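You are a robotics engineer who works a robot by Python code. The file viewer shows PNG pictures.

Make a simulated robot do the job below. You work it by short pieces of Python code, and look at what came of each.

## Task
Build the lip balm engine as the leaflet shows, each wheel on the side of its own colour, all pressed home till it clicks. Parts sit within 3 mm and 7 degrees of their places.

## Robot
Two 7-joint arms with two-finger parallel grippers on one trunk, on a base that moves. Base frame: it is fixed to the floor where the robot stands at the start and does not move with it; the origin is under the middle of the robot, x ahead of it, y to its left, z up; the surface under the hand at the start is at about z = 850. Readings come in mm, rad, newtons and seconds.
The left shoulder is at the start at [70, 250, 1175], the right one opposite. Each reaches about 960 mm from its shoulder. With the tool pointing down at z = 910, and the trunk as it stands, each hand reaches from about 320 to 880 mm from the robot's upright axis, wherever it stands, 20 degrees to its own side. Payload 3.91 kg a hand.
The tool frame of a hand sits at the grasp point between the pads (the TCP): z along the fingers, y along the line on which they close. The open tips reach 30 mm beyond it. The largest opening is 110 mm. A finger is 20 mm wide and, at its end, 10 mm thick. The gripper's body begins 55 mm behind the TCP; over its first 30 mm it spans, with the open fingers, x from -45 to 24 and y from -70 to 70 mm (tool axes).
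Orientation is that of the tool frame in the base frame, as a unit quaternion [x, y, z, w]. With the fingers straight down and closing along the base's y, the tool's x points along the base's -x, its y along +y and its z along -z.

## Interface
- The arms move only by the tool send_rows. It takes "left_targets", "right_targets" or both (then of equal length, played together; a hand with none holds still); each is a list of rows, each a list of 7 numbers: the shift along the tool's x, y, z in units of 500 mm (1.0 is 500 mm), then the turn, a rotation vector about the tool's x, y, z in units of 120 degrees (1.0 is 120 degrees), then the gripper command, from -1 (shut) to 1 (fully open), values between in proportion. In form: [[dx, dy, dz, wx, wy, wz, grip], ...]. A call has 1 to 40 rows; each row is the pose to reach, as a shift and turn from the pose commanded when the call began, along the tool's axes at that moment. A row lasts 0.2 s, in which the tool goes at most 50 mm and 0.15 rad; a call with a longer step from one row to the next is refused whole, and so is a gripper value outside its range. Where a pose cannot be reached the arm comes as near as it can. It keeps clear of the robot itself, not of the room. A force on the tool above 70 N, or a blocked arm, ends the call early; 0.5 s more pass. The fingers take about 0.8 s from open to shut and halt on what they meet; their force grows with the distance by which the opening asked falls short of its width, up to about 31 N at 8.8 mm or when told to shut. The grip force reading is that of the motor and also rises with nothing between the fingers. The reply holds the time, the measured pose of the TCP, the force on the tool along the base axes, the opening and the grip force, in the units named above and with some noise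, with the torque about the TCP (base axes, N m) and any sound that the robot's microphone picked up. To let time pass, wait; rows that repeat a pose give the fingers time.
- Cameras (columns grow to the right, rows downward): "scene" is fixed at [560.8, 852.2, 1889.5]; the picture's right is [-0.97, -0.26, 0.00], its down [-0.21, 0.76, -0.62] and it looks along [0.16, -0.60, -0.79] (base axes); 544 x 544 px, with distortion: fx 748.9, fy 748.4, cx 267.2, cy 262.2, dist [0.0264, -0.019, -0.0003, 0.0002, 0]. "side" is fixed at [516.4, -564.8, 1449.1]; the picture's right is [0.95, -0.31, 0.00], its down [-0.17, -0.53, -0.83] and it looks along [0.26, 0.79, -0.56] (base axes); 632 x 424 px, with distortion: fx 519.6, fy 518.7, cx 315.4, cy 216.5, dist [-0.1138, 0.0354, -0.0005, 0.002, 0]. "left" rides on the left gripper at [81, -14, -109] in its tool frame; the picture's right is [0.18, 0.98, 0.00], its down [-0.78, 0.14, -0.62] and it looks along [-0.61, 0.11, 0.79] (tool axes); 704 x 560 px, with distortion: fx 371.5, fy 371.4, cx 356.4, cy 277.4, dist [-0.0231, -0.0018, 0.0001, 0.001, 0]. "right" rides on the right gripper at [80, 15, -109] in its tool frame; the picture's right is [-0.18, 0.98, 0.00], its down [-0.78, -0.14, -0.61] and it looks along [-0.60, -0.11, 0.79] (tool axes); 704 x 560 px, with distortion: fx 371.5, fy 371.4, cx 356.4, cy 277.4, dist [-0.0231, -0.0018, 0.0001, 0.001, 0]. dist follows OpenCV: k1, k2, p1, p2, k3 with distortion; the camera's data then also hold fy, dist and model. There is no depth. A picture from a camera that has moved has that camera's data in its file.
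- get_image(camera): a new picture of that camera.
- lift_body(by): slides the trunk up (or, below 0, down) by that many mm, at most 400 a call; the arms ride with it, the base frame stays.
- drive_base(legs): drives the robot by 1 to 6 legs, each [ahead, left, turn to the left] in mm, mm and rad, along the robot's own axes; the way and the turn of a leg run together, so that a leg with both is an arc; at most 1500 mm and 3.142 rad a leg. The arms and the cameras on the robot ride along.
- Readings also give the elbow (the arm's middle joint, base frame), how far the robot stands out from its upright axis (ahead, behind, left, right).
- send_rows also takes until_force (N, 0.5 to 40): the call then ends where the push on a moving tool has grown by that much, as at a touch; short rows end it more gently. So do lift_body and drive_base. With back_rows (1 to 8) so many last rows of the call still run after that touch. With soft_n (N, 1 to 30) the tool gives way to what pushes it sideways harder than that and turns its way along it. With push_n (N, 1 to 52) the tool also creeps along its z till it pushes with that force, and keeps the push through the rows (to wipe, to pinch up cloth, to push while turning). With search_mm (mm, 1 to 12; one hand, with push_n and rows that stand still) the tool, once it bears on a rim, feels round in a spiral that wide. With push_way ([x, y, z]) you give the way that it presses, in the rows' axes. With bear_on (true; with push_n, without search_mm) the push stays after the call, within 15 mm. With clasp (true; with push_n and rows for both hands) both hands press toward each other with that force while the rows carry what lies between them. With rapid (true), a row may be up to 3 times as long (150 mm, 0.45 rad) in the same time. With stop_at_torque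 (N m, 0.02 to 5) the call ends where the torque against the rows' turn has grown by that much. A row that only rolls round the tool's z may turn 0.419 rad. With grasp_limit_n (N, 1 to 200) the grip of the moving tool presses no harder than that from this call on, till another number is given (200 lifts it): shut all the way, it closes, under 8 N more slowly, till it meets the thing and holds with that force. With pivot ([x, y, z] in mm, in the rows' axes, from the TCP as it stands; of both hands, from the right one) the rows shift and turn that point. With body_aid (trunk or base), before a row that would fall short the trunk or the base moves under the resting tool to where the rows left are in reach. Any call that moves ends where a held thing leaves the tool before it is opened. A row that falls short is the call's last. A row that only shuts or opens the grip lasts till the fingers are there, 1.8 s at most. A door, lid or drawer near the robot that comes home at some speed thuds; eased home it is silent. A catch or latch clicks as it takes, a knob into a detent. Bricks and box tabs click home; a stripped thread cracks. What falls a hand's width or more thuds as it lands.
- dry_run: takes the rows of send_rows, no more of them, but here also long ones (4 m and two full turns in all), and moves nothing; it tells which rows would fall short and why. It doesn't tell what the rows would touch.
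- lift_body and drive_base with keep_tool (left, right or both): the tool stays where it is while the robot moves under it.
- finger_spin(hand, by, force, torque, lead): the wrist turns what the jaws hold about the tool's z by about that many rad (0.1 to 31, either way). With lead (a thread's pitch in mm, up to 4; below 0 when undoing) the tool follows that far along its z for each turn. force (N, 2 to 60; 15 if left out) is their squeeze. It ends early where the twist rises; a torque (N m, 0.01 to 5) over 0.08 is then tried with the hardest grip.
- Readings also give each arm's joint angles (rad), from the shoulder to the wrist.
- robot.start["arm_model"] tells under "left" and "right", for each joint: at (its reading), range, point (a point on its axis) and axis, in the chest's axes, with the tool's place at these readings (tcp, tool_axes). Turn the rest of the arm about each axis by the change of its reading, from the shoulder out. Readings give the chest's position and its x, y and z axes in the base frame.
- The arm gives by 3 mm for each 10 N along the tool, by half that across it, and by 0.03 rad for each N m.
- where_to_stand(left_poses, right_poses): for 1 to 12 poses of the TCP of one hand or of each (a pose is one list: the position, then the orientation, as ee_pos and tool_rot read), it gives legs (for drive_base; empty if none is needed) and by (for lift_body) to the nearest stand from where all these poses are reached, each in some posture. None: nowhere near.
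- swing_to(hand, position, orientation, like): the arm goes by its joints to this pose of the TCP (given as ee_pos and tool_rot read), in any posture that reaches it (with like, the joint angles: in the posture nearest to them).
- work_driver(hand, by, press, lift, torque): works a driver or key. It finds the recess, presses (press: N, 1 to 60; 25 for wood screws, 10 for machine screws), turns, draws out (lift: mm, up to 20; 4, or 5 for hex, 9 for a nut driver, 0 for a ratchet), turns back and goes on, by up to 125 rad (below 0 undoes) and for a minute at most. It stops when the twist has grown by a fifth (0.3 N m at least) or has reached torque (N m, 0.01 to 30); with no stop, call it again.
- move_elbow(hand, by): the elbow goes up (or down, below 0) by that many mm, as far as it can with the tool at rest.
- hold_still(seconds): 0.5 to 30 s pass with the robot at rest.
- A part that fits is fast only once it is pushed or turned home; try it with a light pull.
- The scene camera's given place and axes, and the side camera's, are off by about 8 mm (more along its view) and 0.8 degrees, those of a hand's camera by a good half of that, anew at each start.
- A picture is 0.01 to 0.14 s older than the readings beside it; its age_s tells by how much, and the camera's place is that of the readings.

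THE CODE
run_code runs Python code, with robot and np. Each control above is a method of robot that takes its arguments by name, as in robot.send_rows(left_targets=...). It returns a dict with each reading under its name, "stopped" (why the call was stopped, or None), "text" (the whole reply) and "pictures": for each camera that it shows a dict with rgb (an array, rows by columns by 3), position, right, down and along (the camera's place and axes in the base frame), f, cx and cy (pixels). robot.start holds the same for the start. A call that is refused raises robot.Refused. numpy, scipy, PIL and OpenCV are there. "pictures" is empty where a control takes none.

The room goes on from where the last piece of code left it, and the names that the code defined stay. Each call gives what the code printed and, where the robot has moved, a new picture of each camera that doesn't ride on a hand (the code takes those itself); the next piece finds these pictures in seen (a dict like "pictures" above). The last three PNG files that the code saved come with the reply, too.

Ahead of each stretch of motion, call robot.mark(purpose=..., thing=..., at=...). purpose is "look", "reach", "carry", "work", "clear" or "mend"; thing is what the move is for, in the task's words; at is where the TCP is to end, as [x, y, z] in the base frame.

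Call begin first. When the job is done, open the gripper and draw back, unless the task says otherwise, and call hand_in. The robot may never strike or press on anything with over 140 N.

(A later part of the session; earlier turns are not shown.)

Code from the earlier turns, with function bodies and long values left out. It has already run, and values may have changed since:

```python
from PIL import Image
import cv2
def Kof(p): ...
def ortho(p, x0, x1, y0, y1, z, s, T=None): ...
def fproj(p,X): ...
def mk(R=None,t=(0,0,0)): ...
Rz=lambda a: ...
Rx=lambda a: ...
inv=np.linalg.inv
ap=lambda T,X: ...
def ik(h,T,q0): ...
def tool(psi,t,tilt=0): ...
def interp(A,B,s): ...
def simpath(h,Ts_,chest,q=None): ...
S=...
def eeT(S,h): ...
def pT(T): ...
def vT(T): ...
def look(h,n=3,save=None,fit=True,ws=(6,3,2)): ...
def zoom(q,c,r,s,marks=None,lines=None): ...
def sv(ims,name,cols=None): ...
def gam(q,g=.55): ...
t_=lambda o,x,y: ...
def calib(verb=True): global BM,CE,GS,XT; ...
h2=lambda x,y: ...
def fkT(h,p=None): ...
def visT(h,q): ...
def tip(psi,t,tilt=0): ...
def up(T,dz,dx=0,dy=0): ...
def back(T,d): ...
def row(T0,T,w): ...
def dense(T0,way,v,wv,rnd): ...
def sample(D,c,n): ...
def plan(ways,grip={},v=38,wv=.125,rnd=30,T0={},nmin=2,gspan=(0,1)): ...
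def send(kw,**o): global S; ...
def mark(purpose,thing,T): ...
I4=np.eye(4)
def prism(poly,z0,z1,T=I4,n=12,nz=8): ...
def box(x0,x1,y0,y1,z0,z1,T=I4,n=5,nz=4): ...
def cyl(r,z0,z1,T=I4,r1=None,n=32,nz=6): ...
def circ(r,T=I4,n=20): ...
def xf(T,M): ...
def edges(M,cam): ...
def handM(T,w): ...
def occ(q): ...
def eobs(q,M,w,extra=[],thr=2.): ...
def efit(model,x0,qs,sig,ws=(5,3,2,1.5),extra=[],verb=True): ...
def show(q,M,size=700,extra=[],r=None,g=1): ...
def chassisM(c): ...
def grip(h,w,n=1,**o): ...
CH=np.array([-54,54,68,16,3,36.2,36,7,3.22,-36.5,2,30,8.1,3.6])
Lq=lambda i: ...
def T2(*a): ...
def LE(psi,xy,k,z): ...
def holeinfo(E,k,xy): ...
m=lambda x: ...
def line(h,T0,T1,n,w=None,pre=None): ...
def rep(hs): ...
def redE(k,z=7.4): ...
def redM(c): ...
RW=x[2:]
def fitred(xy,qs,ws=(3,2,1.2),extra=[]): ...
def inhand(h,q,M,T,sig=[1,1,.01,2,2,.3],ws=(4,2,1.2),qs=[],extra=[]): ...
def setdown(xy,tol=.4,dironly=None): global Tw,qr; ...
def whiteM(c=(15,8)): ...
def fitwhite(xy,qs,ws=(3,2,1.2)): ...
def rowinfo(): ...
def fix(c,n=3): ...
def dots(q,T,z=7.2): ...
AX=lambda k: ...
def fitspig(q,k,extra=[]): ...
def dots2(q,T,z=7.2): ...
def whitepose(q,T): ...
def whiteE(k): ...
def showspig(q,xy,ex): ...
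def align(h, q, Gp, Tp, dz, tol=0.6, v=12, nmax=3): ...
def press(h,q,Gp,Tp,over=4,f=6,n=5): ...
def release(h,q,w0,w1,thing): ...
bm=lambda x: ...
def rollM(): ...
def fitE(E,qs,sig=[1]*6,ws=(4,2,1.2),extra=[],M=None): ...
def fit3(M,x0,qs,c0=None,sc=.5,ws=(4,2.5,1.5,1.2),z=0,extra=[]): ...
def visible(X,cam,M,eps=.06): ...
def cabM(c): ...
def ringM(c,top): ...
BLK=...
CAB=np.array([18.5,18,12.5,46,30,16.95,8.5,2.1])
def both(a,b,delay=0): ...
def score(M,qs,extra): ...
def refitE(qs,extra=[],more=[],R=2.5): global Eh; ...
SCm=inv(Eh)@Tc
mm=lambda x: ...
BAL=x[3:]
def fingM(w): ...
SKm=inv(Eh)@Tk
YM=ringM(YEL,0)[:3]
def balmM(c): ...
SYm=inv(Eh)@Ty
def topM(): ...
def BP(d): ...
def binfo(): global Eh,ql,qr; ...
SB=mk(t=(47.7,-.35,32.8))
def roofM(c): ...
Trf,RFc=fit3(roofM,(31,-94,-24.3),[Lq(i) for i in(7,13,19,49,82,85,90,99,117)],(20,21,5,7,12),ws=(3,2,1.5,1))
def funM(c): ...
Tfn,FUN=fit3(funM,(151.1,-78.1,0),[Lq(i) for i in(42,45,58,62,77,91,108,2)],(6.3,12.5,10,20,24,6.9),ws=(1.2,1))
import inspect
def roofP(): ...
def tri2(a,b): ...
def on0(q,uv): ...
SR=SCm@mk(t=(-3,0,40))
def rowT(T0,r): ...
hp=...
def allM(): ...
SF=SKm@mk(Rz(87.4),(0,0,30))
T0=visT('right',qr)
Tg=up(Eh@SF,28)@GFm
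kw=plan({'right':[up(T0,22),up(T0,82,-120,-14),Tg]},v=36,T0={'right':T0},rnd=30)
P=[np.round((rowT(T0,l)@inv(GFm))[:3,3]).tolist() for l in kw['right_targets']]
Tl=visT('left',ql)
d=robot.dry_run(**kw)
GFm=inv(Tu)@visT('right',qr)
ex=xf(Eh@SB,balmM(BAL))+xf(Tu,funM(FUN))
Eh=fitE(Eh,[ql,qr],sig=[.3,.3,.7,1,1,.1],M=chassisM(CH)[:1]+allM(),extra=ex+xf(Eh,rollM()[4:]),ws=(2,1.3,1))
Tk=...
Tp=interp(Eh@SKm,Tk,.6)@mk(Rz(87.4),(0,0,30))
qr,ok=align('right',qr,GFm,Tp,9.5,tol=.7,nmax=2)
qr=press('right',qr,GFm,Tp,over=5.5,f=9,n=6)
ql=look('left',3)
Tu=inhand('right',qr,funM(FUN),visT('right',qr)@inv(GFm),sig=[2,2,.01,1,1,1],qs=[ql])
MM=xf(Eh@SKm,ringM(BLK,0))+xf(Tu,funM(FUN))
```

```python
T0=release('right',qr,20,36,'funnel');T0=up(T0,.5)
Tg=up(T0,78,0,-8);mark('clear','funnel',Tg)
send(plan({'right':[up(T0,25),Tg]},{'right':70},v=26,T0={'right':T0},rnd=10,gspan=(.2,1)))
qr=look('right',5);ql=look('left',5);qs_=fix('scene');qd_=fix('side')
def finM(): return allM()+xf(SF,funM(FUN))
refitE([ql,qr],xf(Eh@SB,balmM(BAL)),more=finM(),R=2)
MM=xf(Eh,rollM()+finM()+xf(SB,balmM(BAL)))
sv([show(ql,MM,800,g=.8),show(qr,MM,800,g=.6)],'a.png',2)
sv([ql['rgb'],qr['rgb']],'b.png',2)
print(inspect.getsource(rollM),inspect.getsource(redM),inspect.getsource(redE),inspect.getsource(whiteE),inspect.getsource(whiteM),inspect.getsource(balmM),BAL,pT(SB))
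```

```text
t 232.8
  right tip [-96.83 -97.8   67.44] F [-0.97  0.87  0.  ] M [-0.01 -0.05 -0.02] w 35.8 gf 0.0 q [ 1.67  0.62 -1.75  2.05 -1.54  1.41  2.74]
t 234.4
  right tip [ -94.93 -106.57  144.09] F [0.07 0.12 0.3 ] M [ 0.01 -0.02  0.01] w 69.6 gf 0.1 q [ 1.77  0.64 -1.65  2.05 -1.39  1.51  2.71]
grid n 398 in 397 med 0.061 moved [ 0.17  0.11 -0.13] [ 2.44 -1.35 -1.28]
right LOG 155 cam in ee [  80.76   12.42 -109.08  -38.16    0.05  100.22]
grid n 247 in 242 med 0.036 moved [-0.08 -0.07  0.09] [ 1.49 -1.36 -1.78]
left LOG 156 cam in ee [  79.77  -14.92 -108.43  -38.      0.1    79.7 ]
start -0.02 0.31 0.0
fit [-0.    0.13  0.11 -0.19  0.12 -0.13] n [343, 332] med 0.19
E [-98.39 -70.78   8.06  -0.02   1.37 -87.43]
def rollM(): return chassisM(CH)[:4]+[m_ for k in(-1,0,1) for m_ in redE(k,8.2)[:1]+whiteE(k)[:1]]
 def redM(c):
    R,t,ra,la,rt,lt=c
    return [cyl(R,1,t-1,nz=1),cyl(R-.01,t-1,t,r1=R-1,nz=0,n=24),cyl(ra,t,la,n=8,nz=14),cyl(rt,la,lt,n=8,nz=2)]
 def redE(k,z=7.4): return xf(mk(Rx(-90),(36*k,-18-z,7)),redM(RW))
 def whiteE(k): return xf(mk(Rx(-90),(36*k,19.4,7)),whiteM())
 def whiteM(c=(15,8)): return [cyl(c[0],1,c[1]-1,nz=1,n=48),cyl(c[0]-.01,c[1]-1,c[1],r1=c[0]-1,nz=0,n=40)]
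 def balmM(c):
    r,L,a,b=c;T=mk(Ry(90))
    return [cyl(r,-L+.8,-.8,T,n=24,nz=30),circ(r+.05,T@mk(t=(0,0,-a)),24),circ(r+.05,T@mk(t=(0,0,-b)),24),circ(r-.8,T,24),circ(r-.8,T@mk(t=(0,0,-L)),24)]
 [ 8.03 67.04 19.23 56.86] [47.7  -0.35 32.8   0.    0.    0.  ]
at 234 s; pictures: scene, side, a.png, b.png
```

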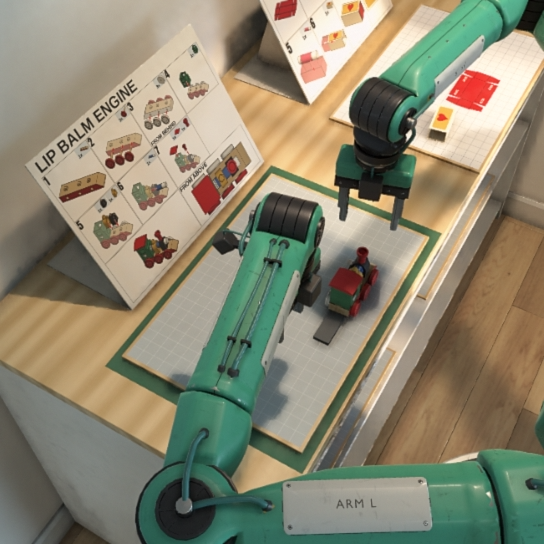

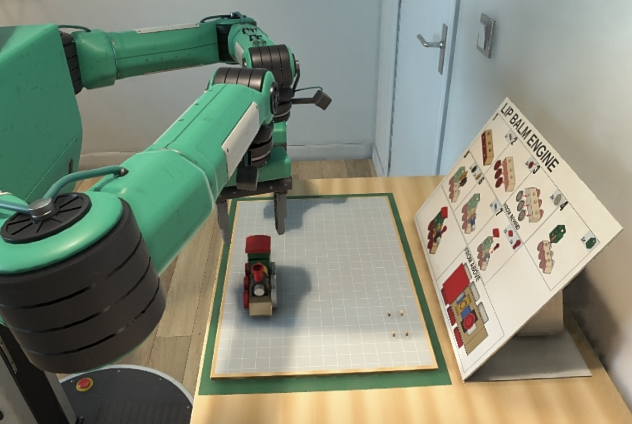

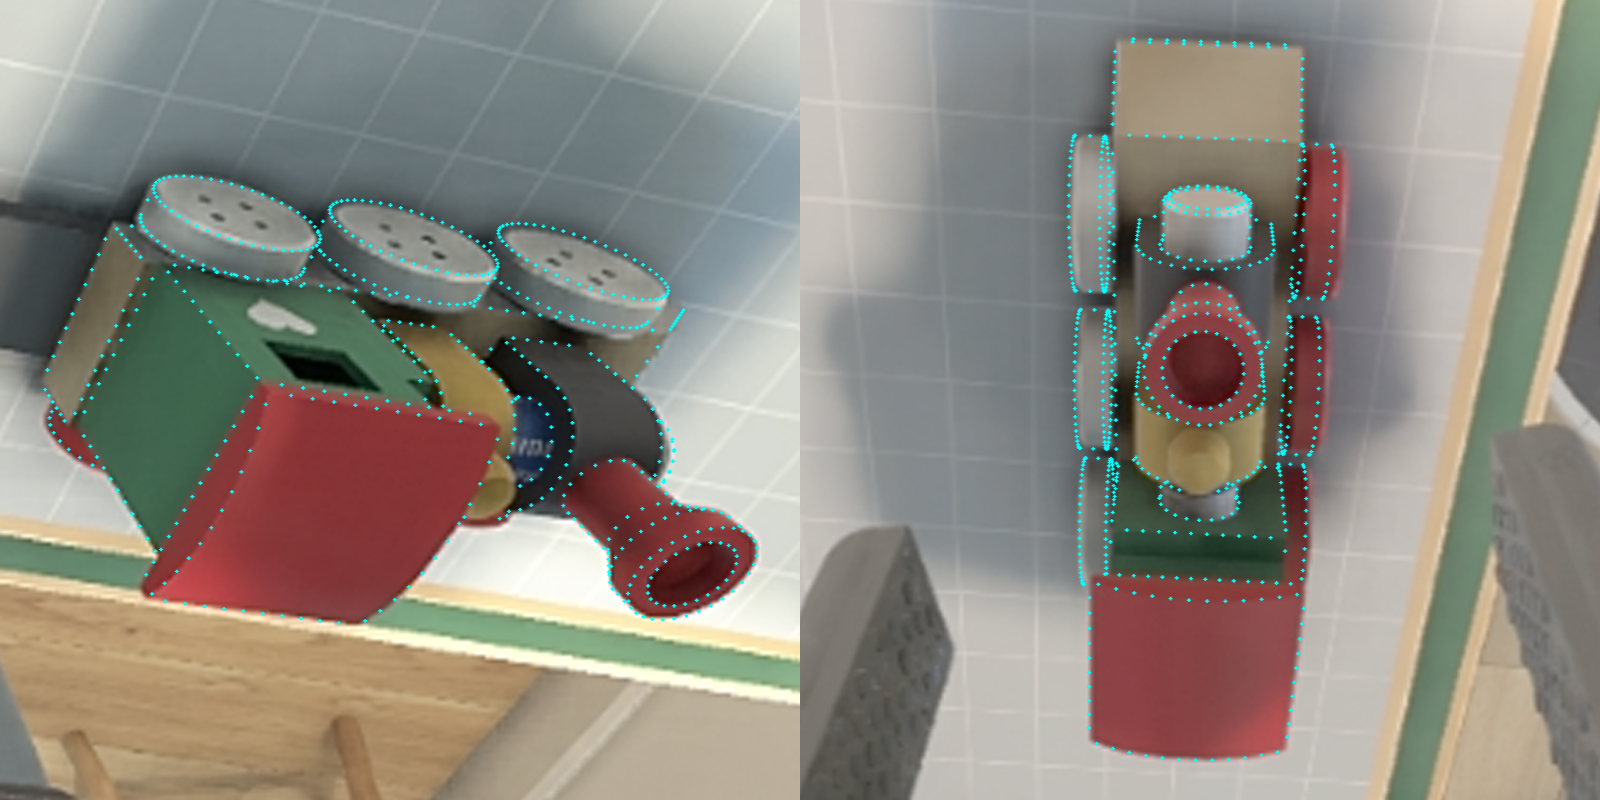

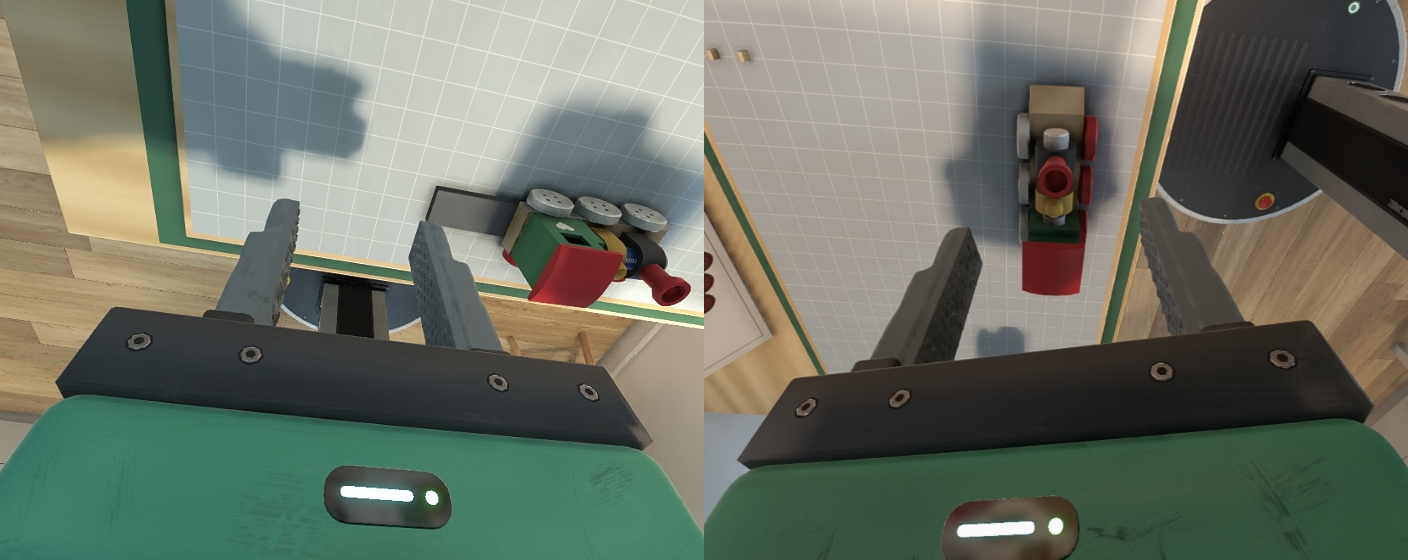

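```python
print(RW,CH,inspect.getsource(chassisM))
parts={'cab':(SCm,cabM(CAB)),'black':(SKm,ringM(BLK,0)[:3]),'yellow':(SYm,YM),'roof':(SR,roofM(RFc)),'funnel':(SF,funM(FUN)),'balm':(SB,balmM(BAL))}
import io,contextlib
for k,(Sx,M) in parts.items():
    ex=xf(Eh,rollM()+[m_ for k2,(S2,M2) in parts.items() if k2!=k for m_ in xf(S2,M2)])
    with contextlib.redirect_stdout(io.StringIO()):
        T=fitE(Eh@Sx,[qr,ql],sig=[1,1,2 if k not in('funnel',) else .01,2,2,1] if k!='balm' else [.01,.3,.3,2,.5,.2],M=M,extra=ex,ws=(2,1.3,1))
    print(k,pT(inv(Eh)@T))
# wheels: rectified at axle height, next to rectified leaflet
o1=ortho(gam(qr,.7),-62,72,-36,36,7,7,Eh)
q=Lq(136)
pix=np.array([[133,172],[501,75],[636,696],[391,846]])/4+[30,120]-.375
und=cv2.undistortPoints(pix.reshape(-1,1,2),Kof(q),np.array(q['dist'],float)).reshape(-1,2)
xfro=max(m_ for m_ in ap(I4,edges(chassisM(CH)[:1],np.array([0,0,300.]))[0])[:,0]);print('front',xfro)
Hh=cv2.getPerspectiveTransform(np.float32([[xfro,18],[xfro,-18],[-15,-18],[-15,18]]),np.float32(und))
xs=np.arange(72,-62,-1/7);ys=np.arange(36,-36,-1/7);X_,Y_=np.meshgrid(xs,ys,indexing='ij')
n_=cv2.perspectiveTransform(np.stack([X_,Y_],-1).reshape(-1,1,2),Hh).reshape(-1,2)
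uv=cv2.projectPoints(np.c_[n_,np.ones(len(n_))],np.zeros(3),np.zeros(3),Kof(q),np.array(q['dist'],float))[0].reshape(len(xs),len(ys),2).astype(np.float32)
o2=cv2.remap(q['rgb'],uv[...,0],uv[...,1],cv2.INTER_CUBIC)
for o_ in(o1,o2):
    for y in(-27,-19,19,27):
        for r in range(0,o_.shape[0],12): o_[r:r+3,int(round((36-y)*7))]=(0,255,255)
Image.fromarray(np.hstack([o1,o2])).save('a.png')
c=fproj(qs_,ap(Eh,np.array([[5,0,30.]])))[0];a_=zoom(gam(qs_,.8),c,50,6)
c=fproj(qd_,ap(Eh,np.array([[5,0,30.]])))[0];b_=zoom(gam(qd_,.8),c,50,6)
c_=zoom(qs_,np.array([156,249.]),30,10)
sv([cv2.resize(i,(600,600)) for i in(a_,b_,c_)],'b.png',3)
```

```text
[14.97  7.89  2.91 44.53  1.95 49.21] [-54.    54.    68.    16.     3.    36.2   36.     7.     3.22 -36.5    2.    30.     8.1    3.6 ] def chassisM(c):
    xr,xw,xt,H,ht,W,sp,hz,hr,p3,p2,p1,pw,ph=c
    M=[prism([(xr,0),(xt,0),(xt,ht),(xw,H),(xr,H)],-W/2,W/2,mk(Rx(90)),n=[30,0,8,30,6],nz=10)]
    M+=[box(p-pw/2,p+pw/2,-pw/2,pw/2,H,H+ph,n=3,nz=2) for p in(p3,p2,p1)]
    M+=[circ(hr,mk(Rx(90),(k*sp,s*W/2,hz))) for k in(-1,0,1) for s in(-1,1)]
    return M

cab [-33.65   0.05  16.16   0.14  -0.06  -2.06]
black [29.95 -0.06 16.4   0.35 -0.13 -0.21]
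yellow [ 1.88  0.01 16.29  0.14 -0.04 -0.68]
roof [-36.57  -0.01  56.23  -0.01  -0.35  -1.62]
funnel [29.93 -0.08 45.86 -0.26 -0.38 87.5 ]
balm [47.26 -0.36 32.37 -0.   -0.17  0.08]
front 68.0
at 234 s; pictures: a.png, b.png
```

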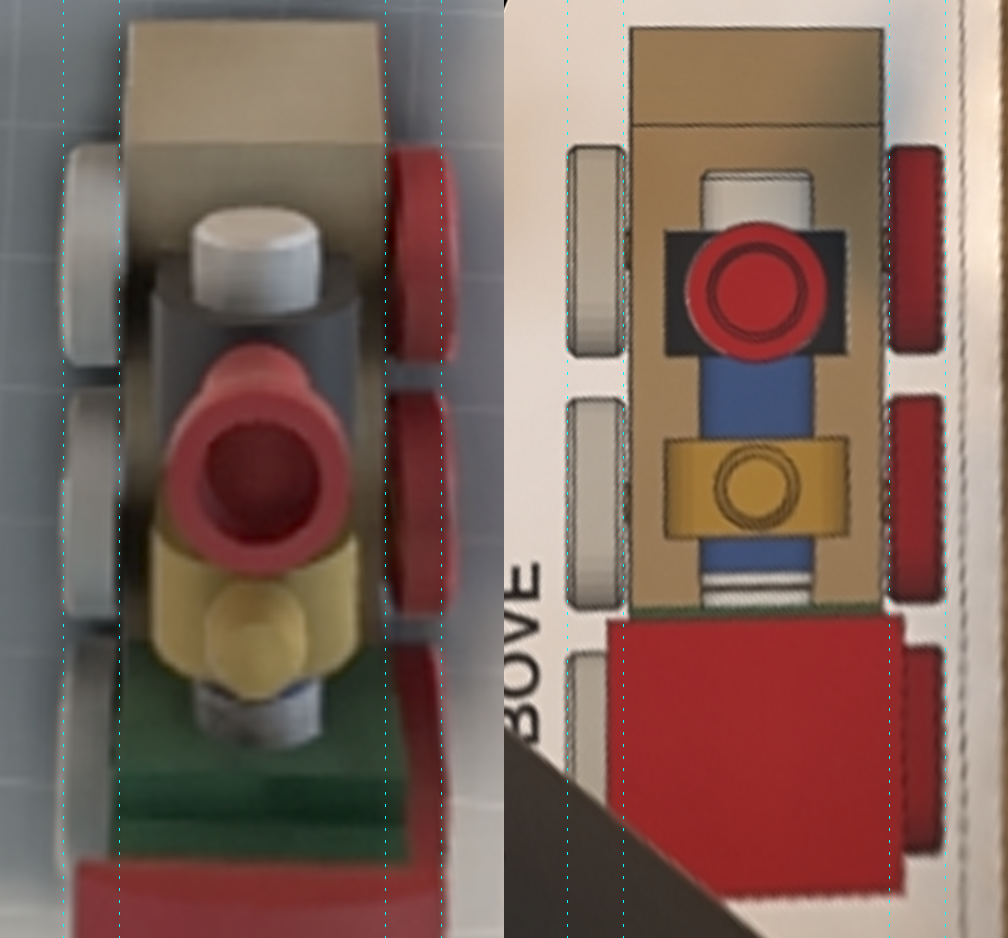

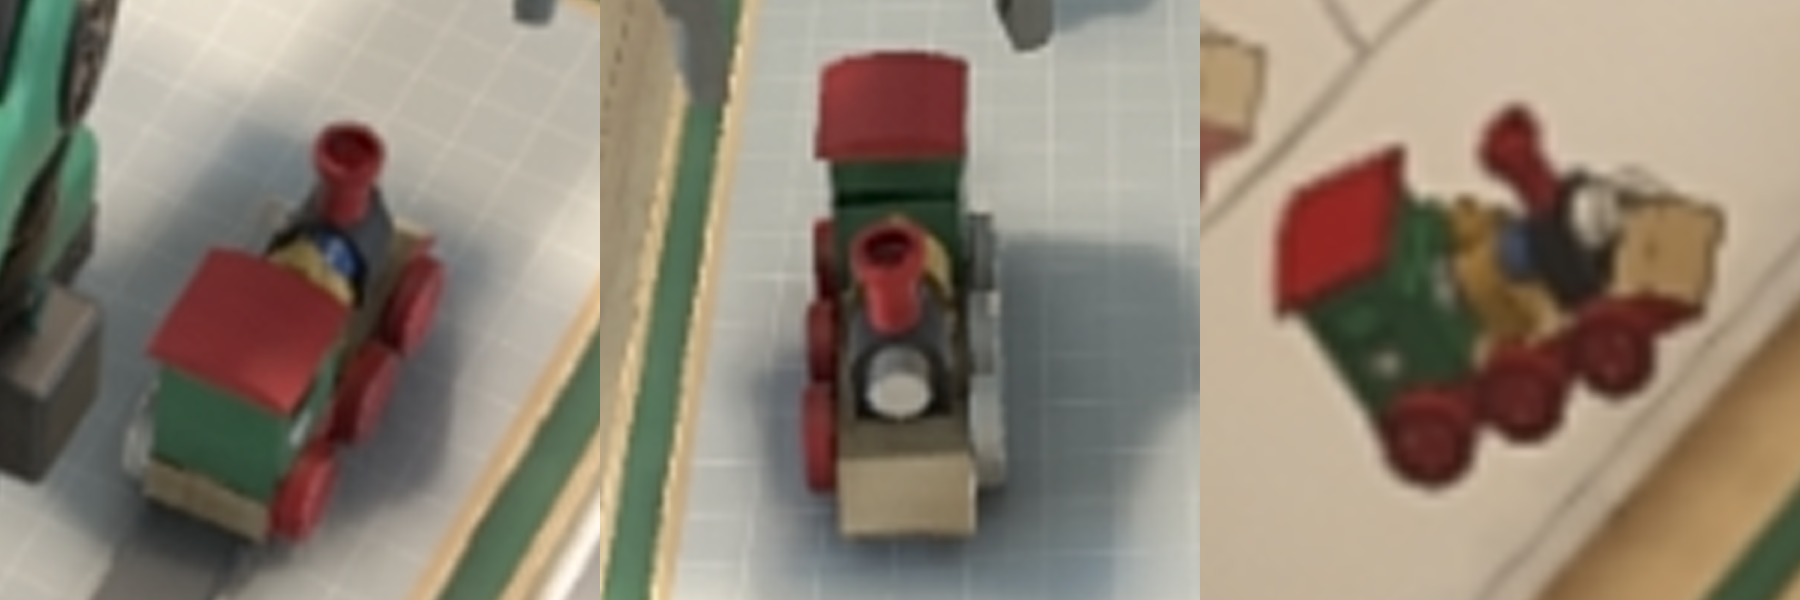

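```python
ex=xf(Eh,chassisM(CH)[:1]+finM())
for name,s in(('red',-1),('white',1)):
    for k in(1,0,-1):
        W0=mk(Rx(-90*s),(36*k,19*s,7))
        M=[cyl(15,1,7,nz=1,n=48),cyl(14.99,7,8,r1=14,nz=0,n=40),cyl(14,0,1,r1=14.99,nz=0,n=40)]
        with contextlib.redirect_stdout(io.StringIO()):
            T=fitE(Eh@W0,[qr,ql,qs_,qd_],sig=[.5,.5,.01,.3,.3,2],M=M,extra=ex,ws=(2.5,1.5,1))
        print(name,k,'offset from place',pT(inv(Eh@W0)@T))
print({k:S[k] for k in S if 'open' in k or 'force' in k})
```

```text
red 1 offset from place [ 0.05  0.53  0.56  0.07 -0.29 -0.  ]
red 0 offset from place [ 0.18 -0.23  0.32  0.56 -0.35 -0.  ]
red -1 offset from place [-0.55 -0.33 -0.32  0.46 -0.11 -0.  ]
white 1 offset from place [ 0.32 -0.49 -1.23  0.1   0.07  0.  ]
white 0 offset from place [ 0.6   0.1  -1.03  0.19 -0.02 -0.  ]
white -1 offset from place [-0.22  0.69 -0.31  0.01  0.4   0.  ]
{'left_ft_force': [0.6, 0.1, 0.2], 'left_grasp_force': 0.0, 'right_ft_force': [0.1, 0.1, 0.3], 'right_grasp_force': 0.1}
at 234 s; pictures: none, as the robot has not moved
```

Request:
hand_in()

```text
Handed in.
```

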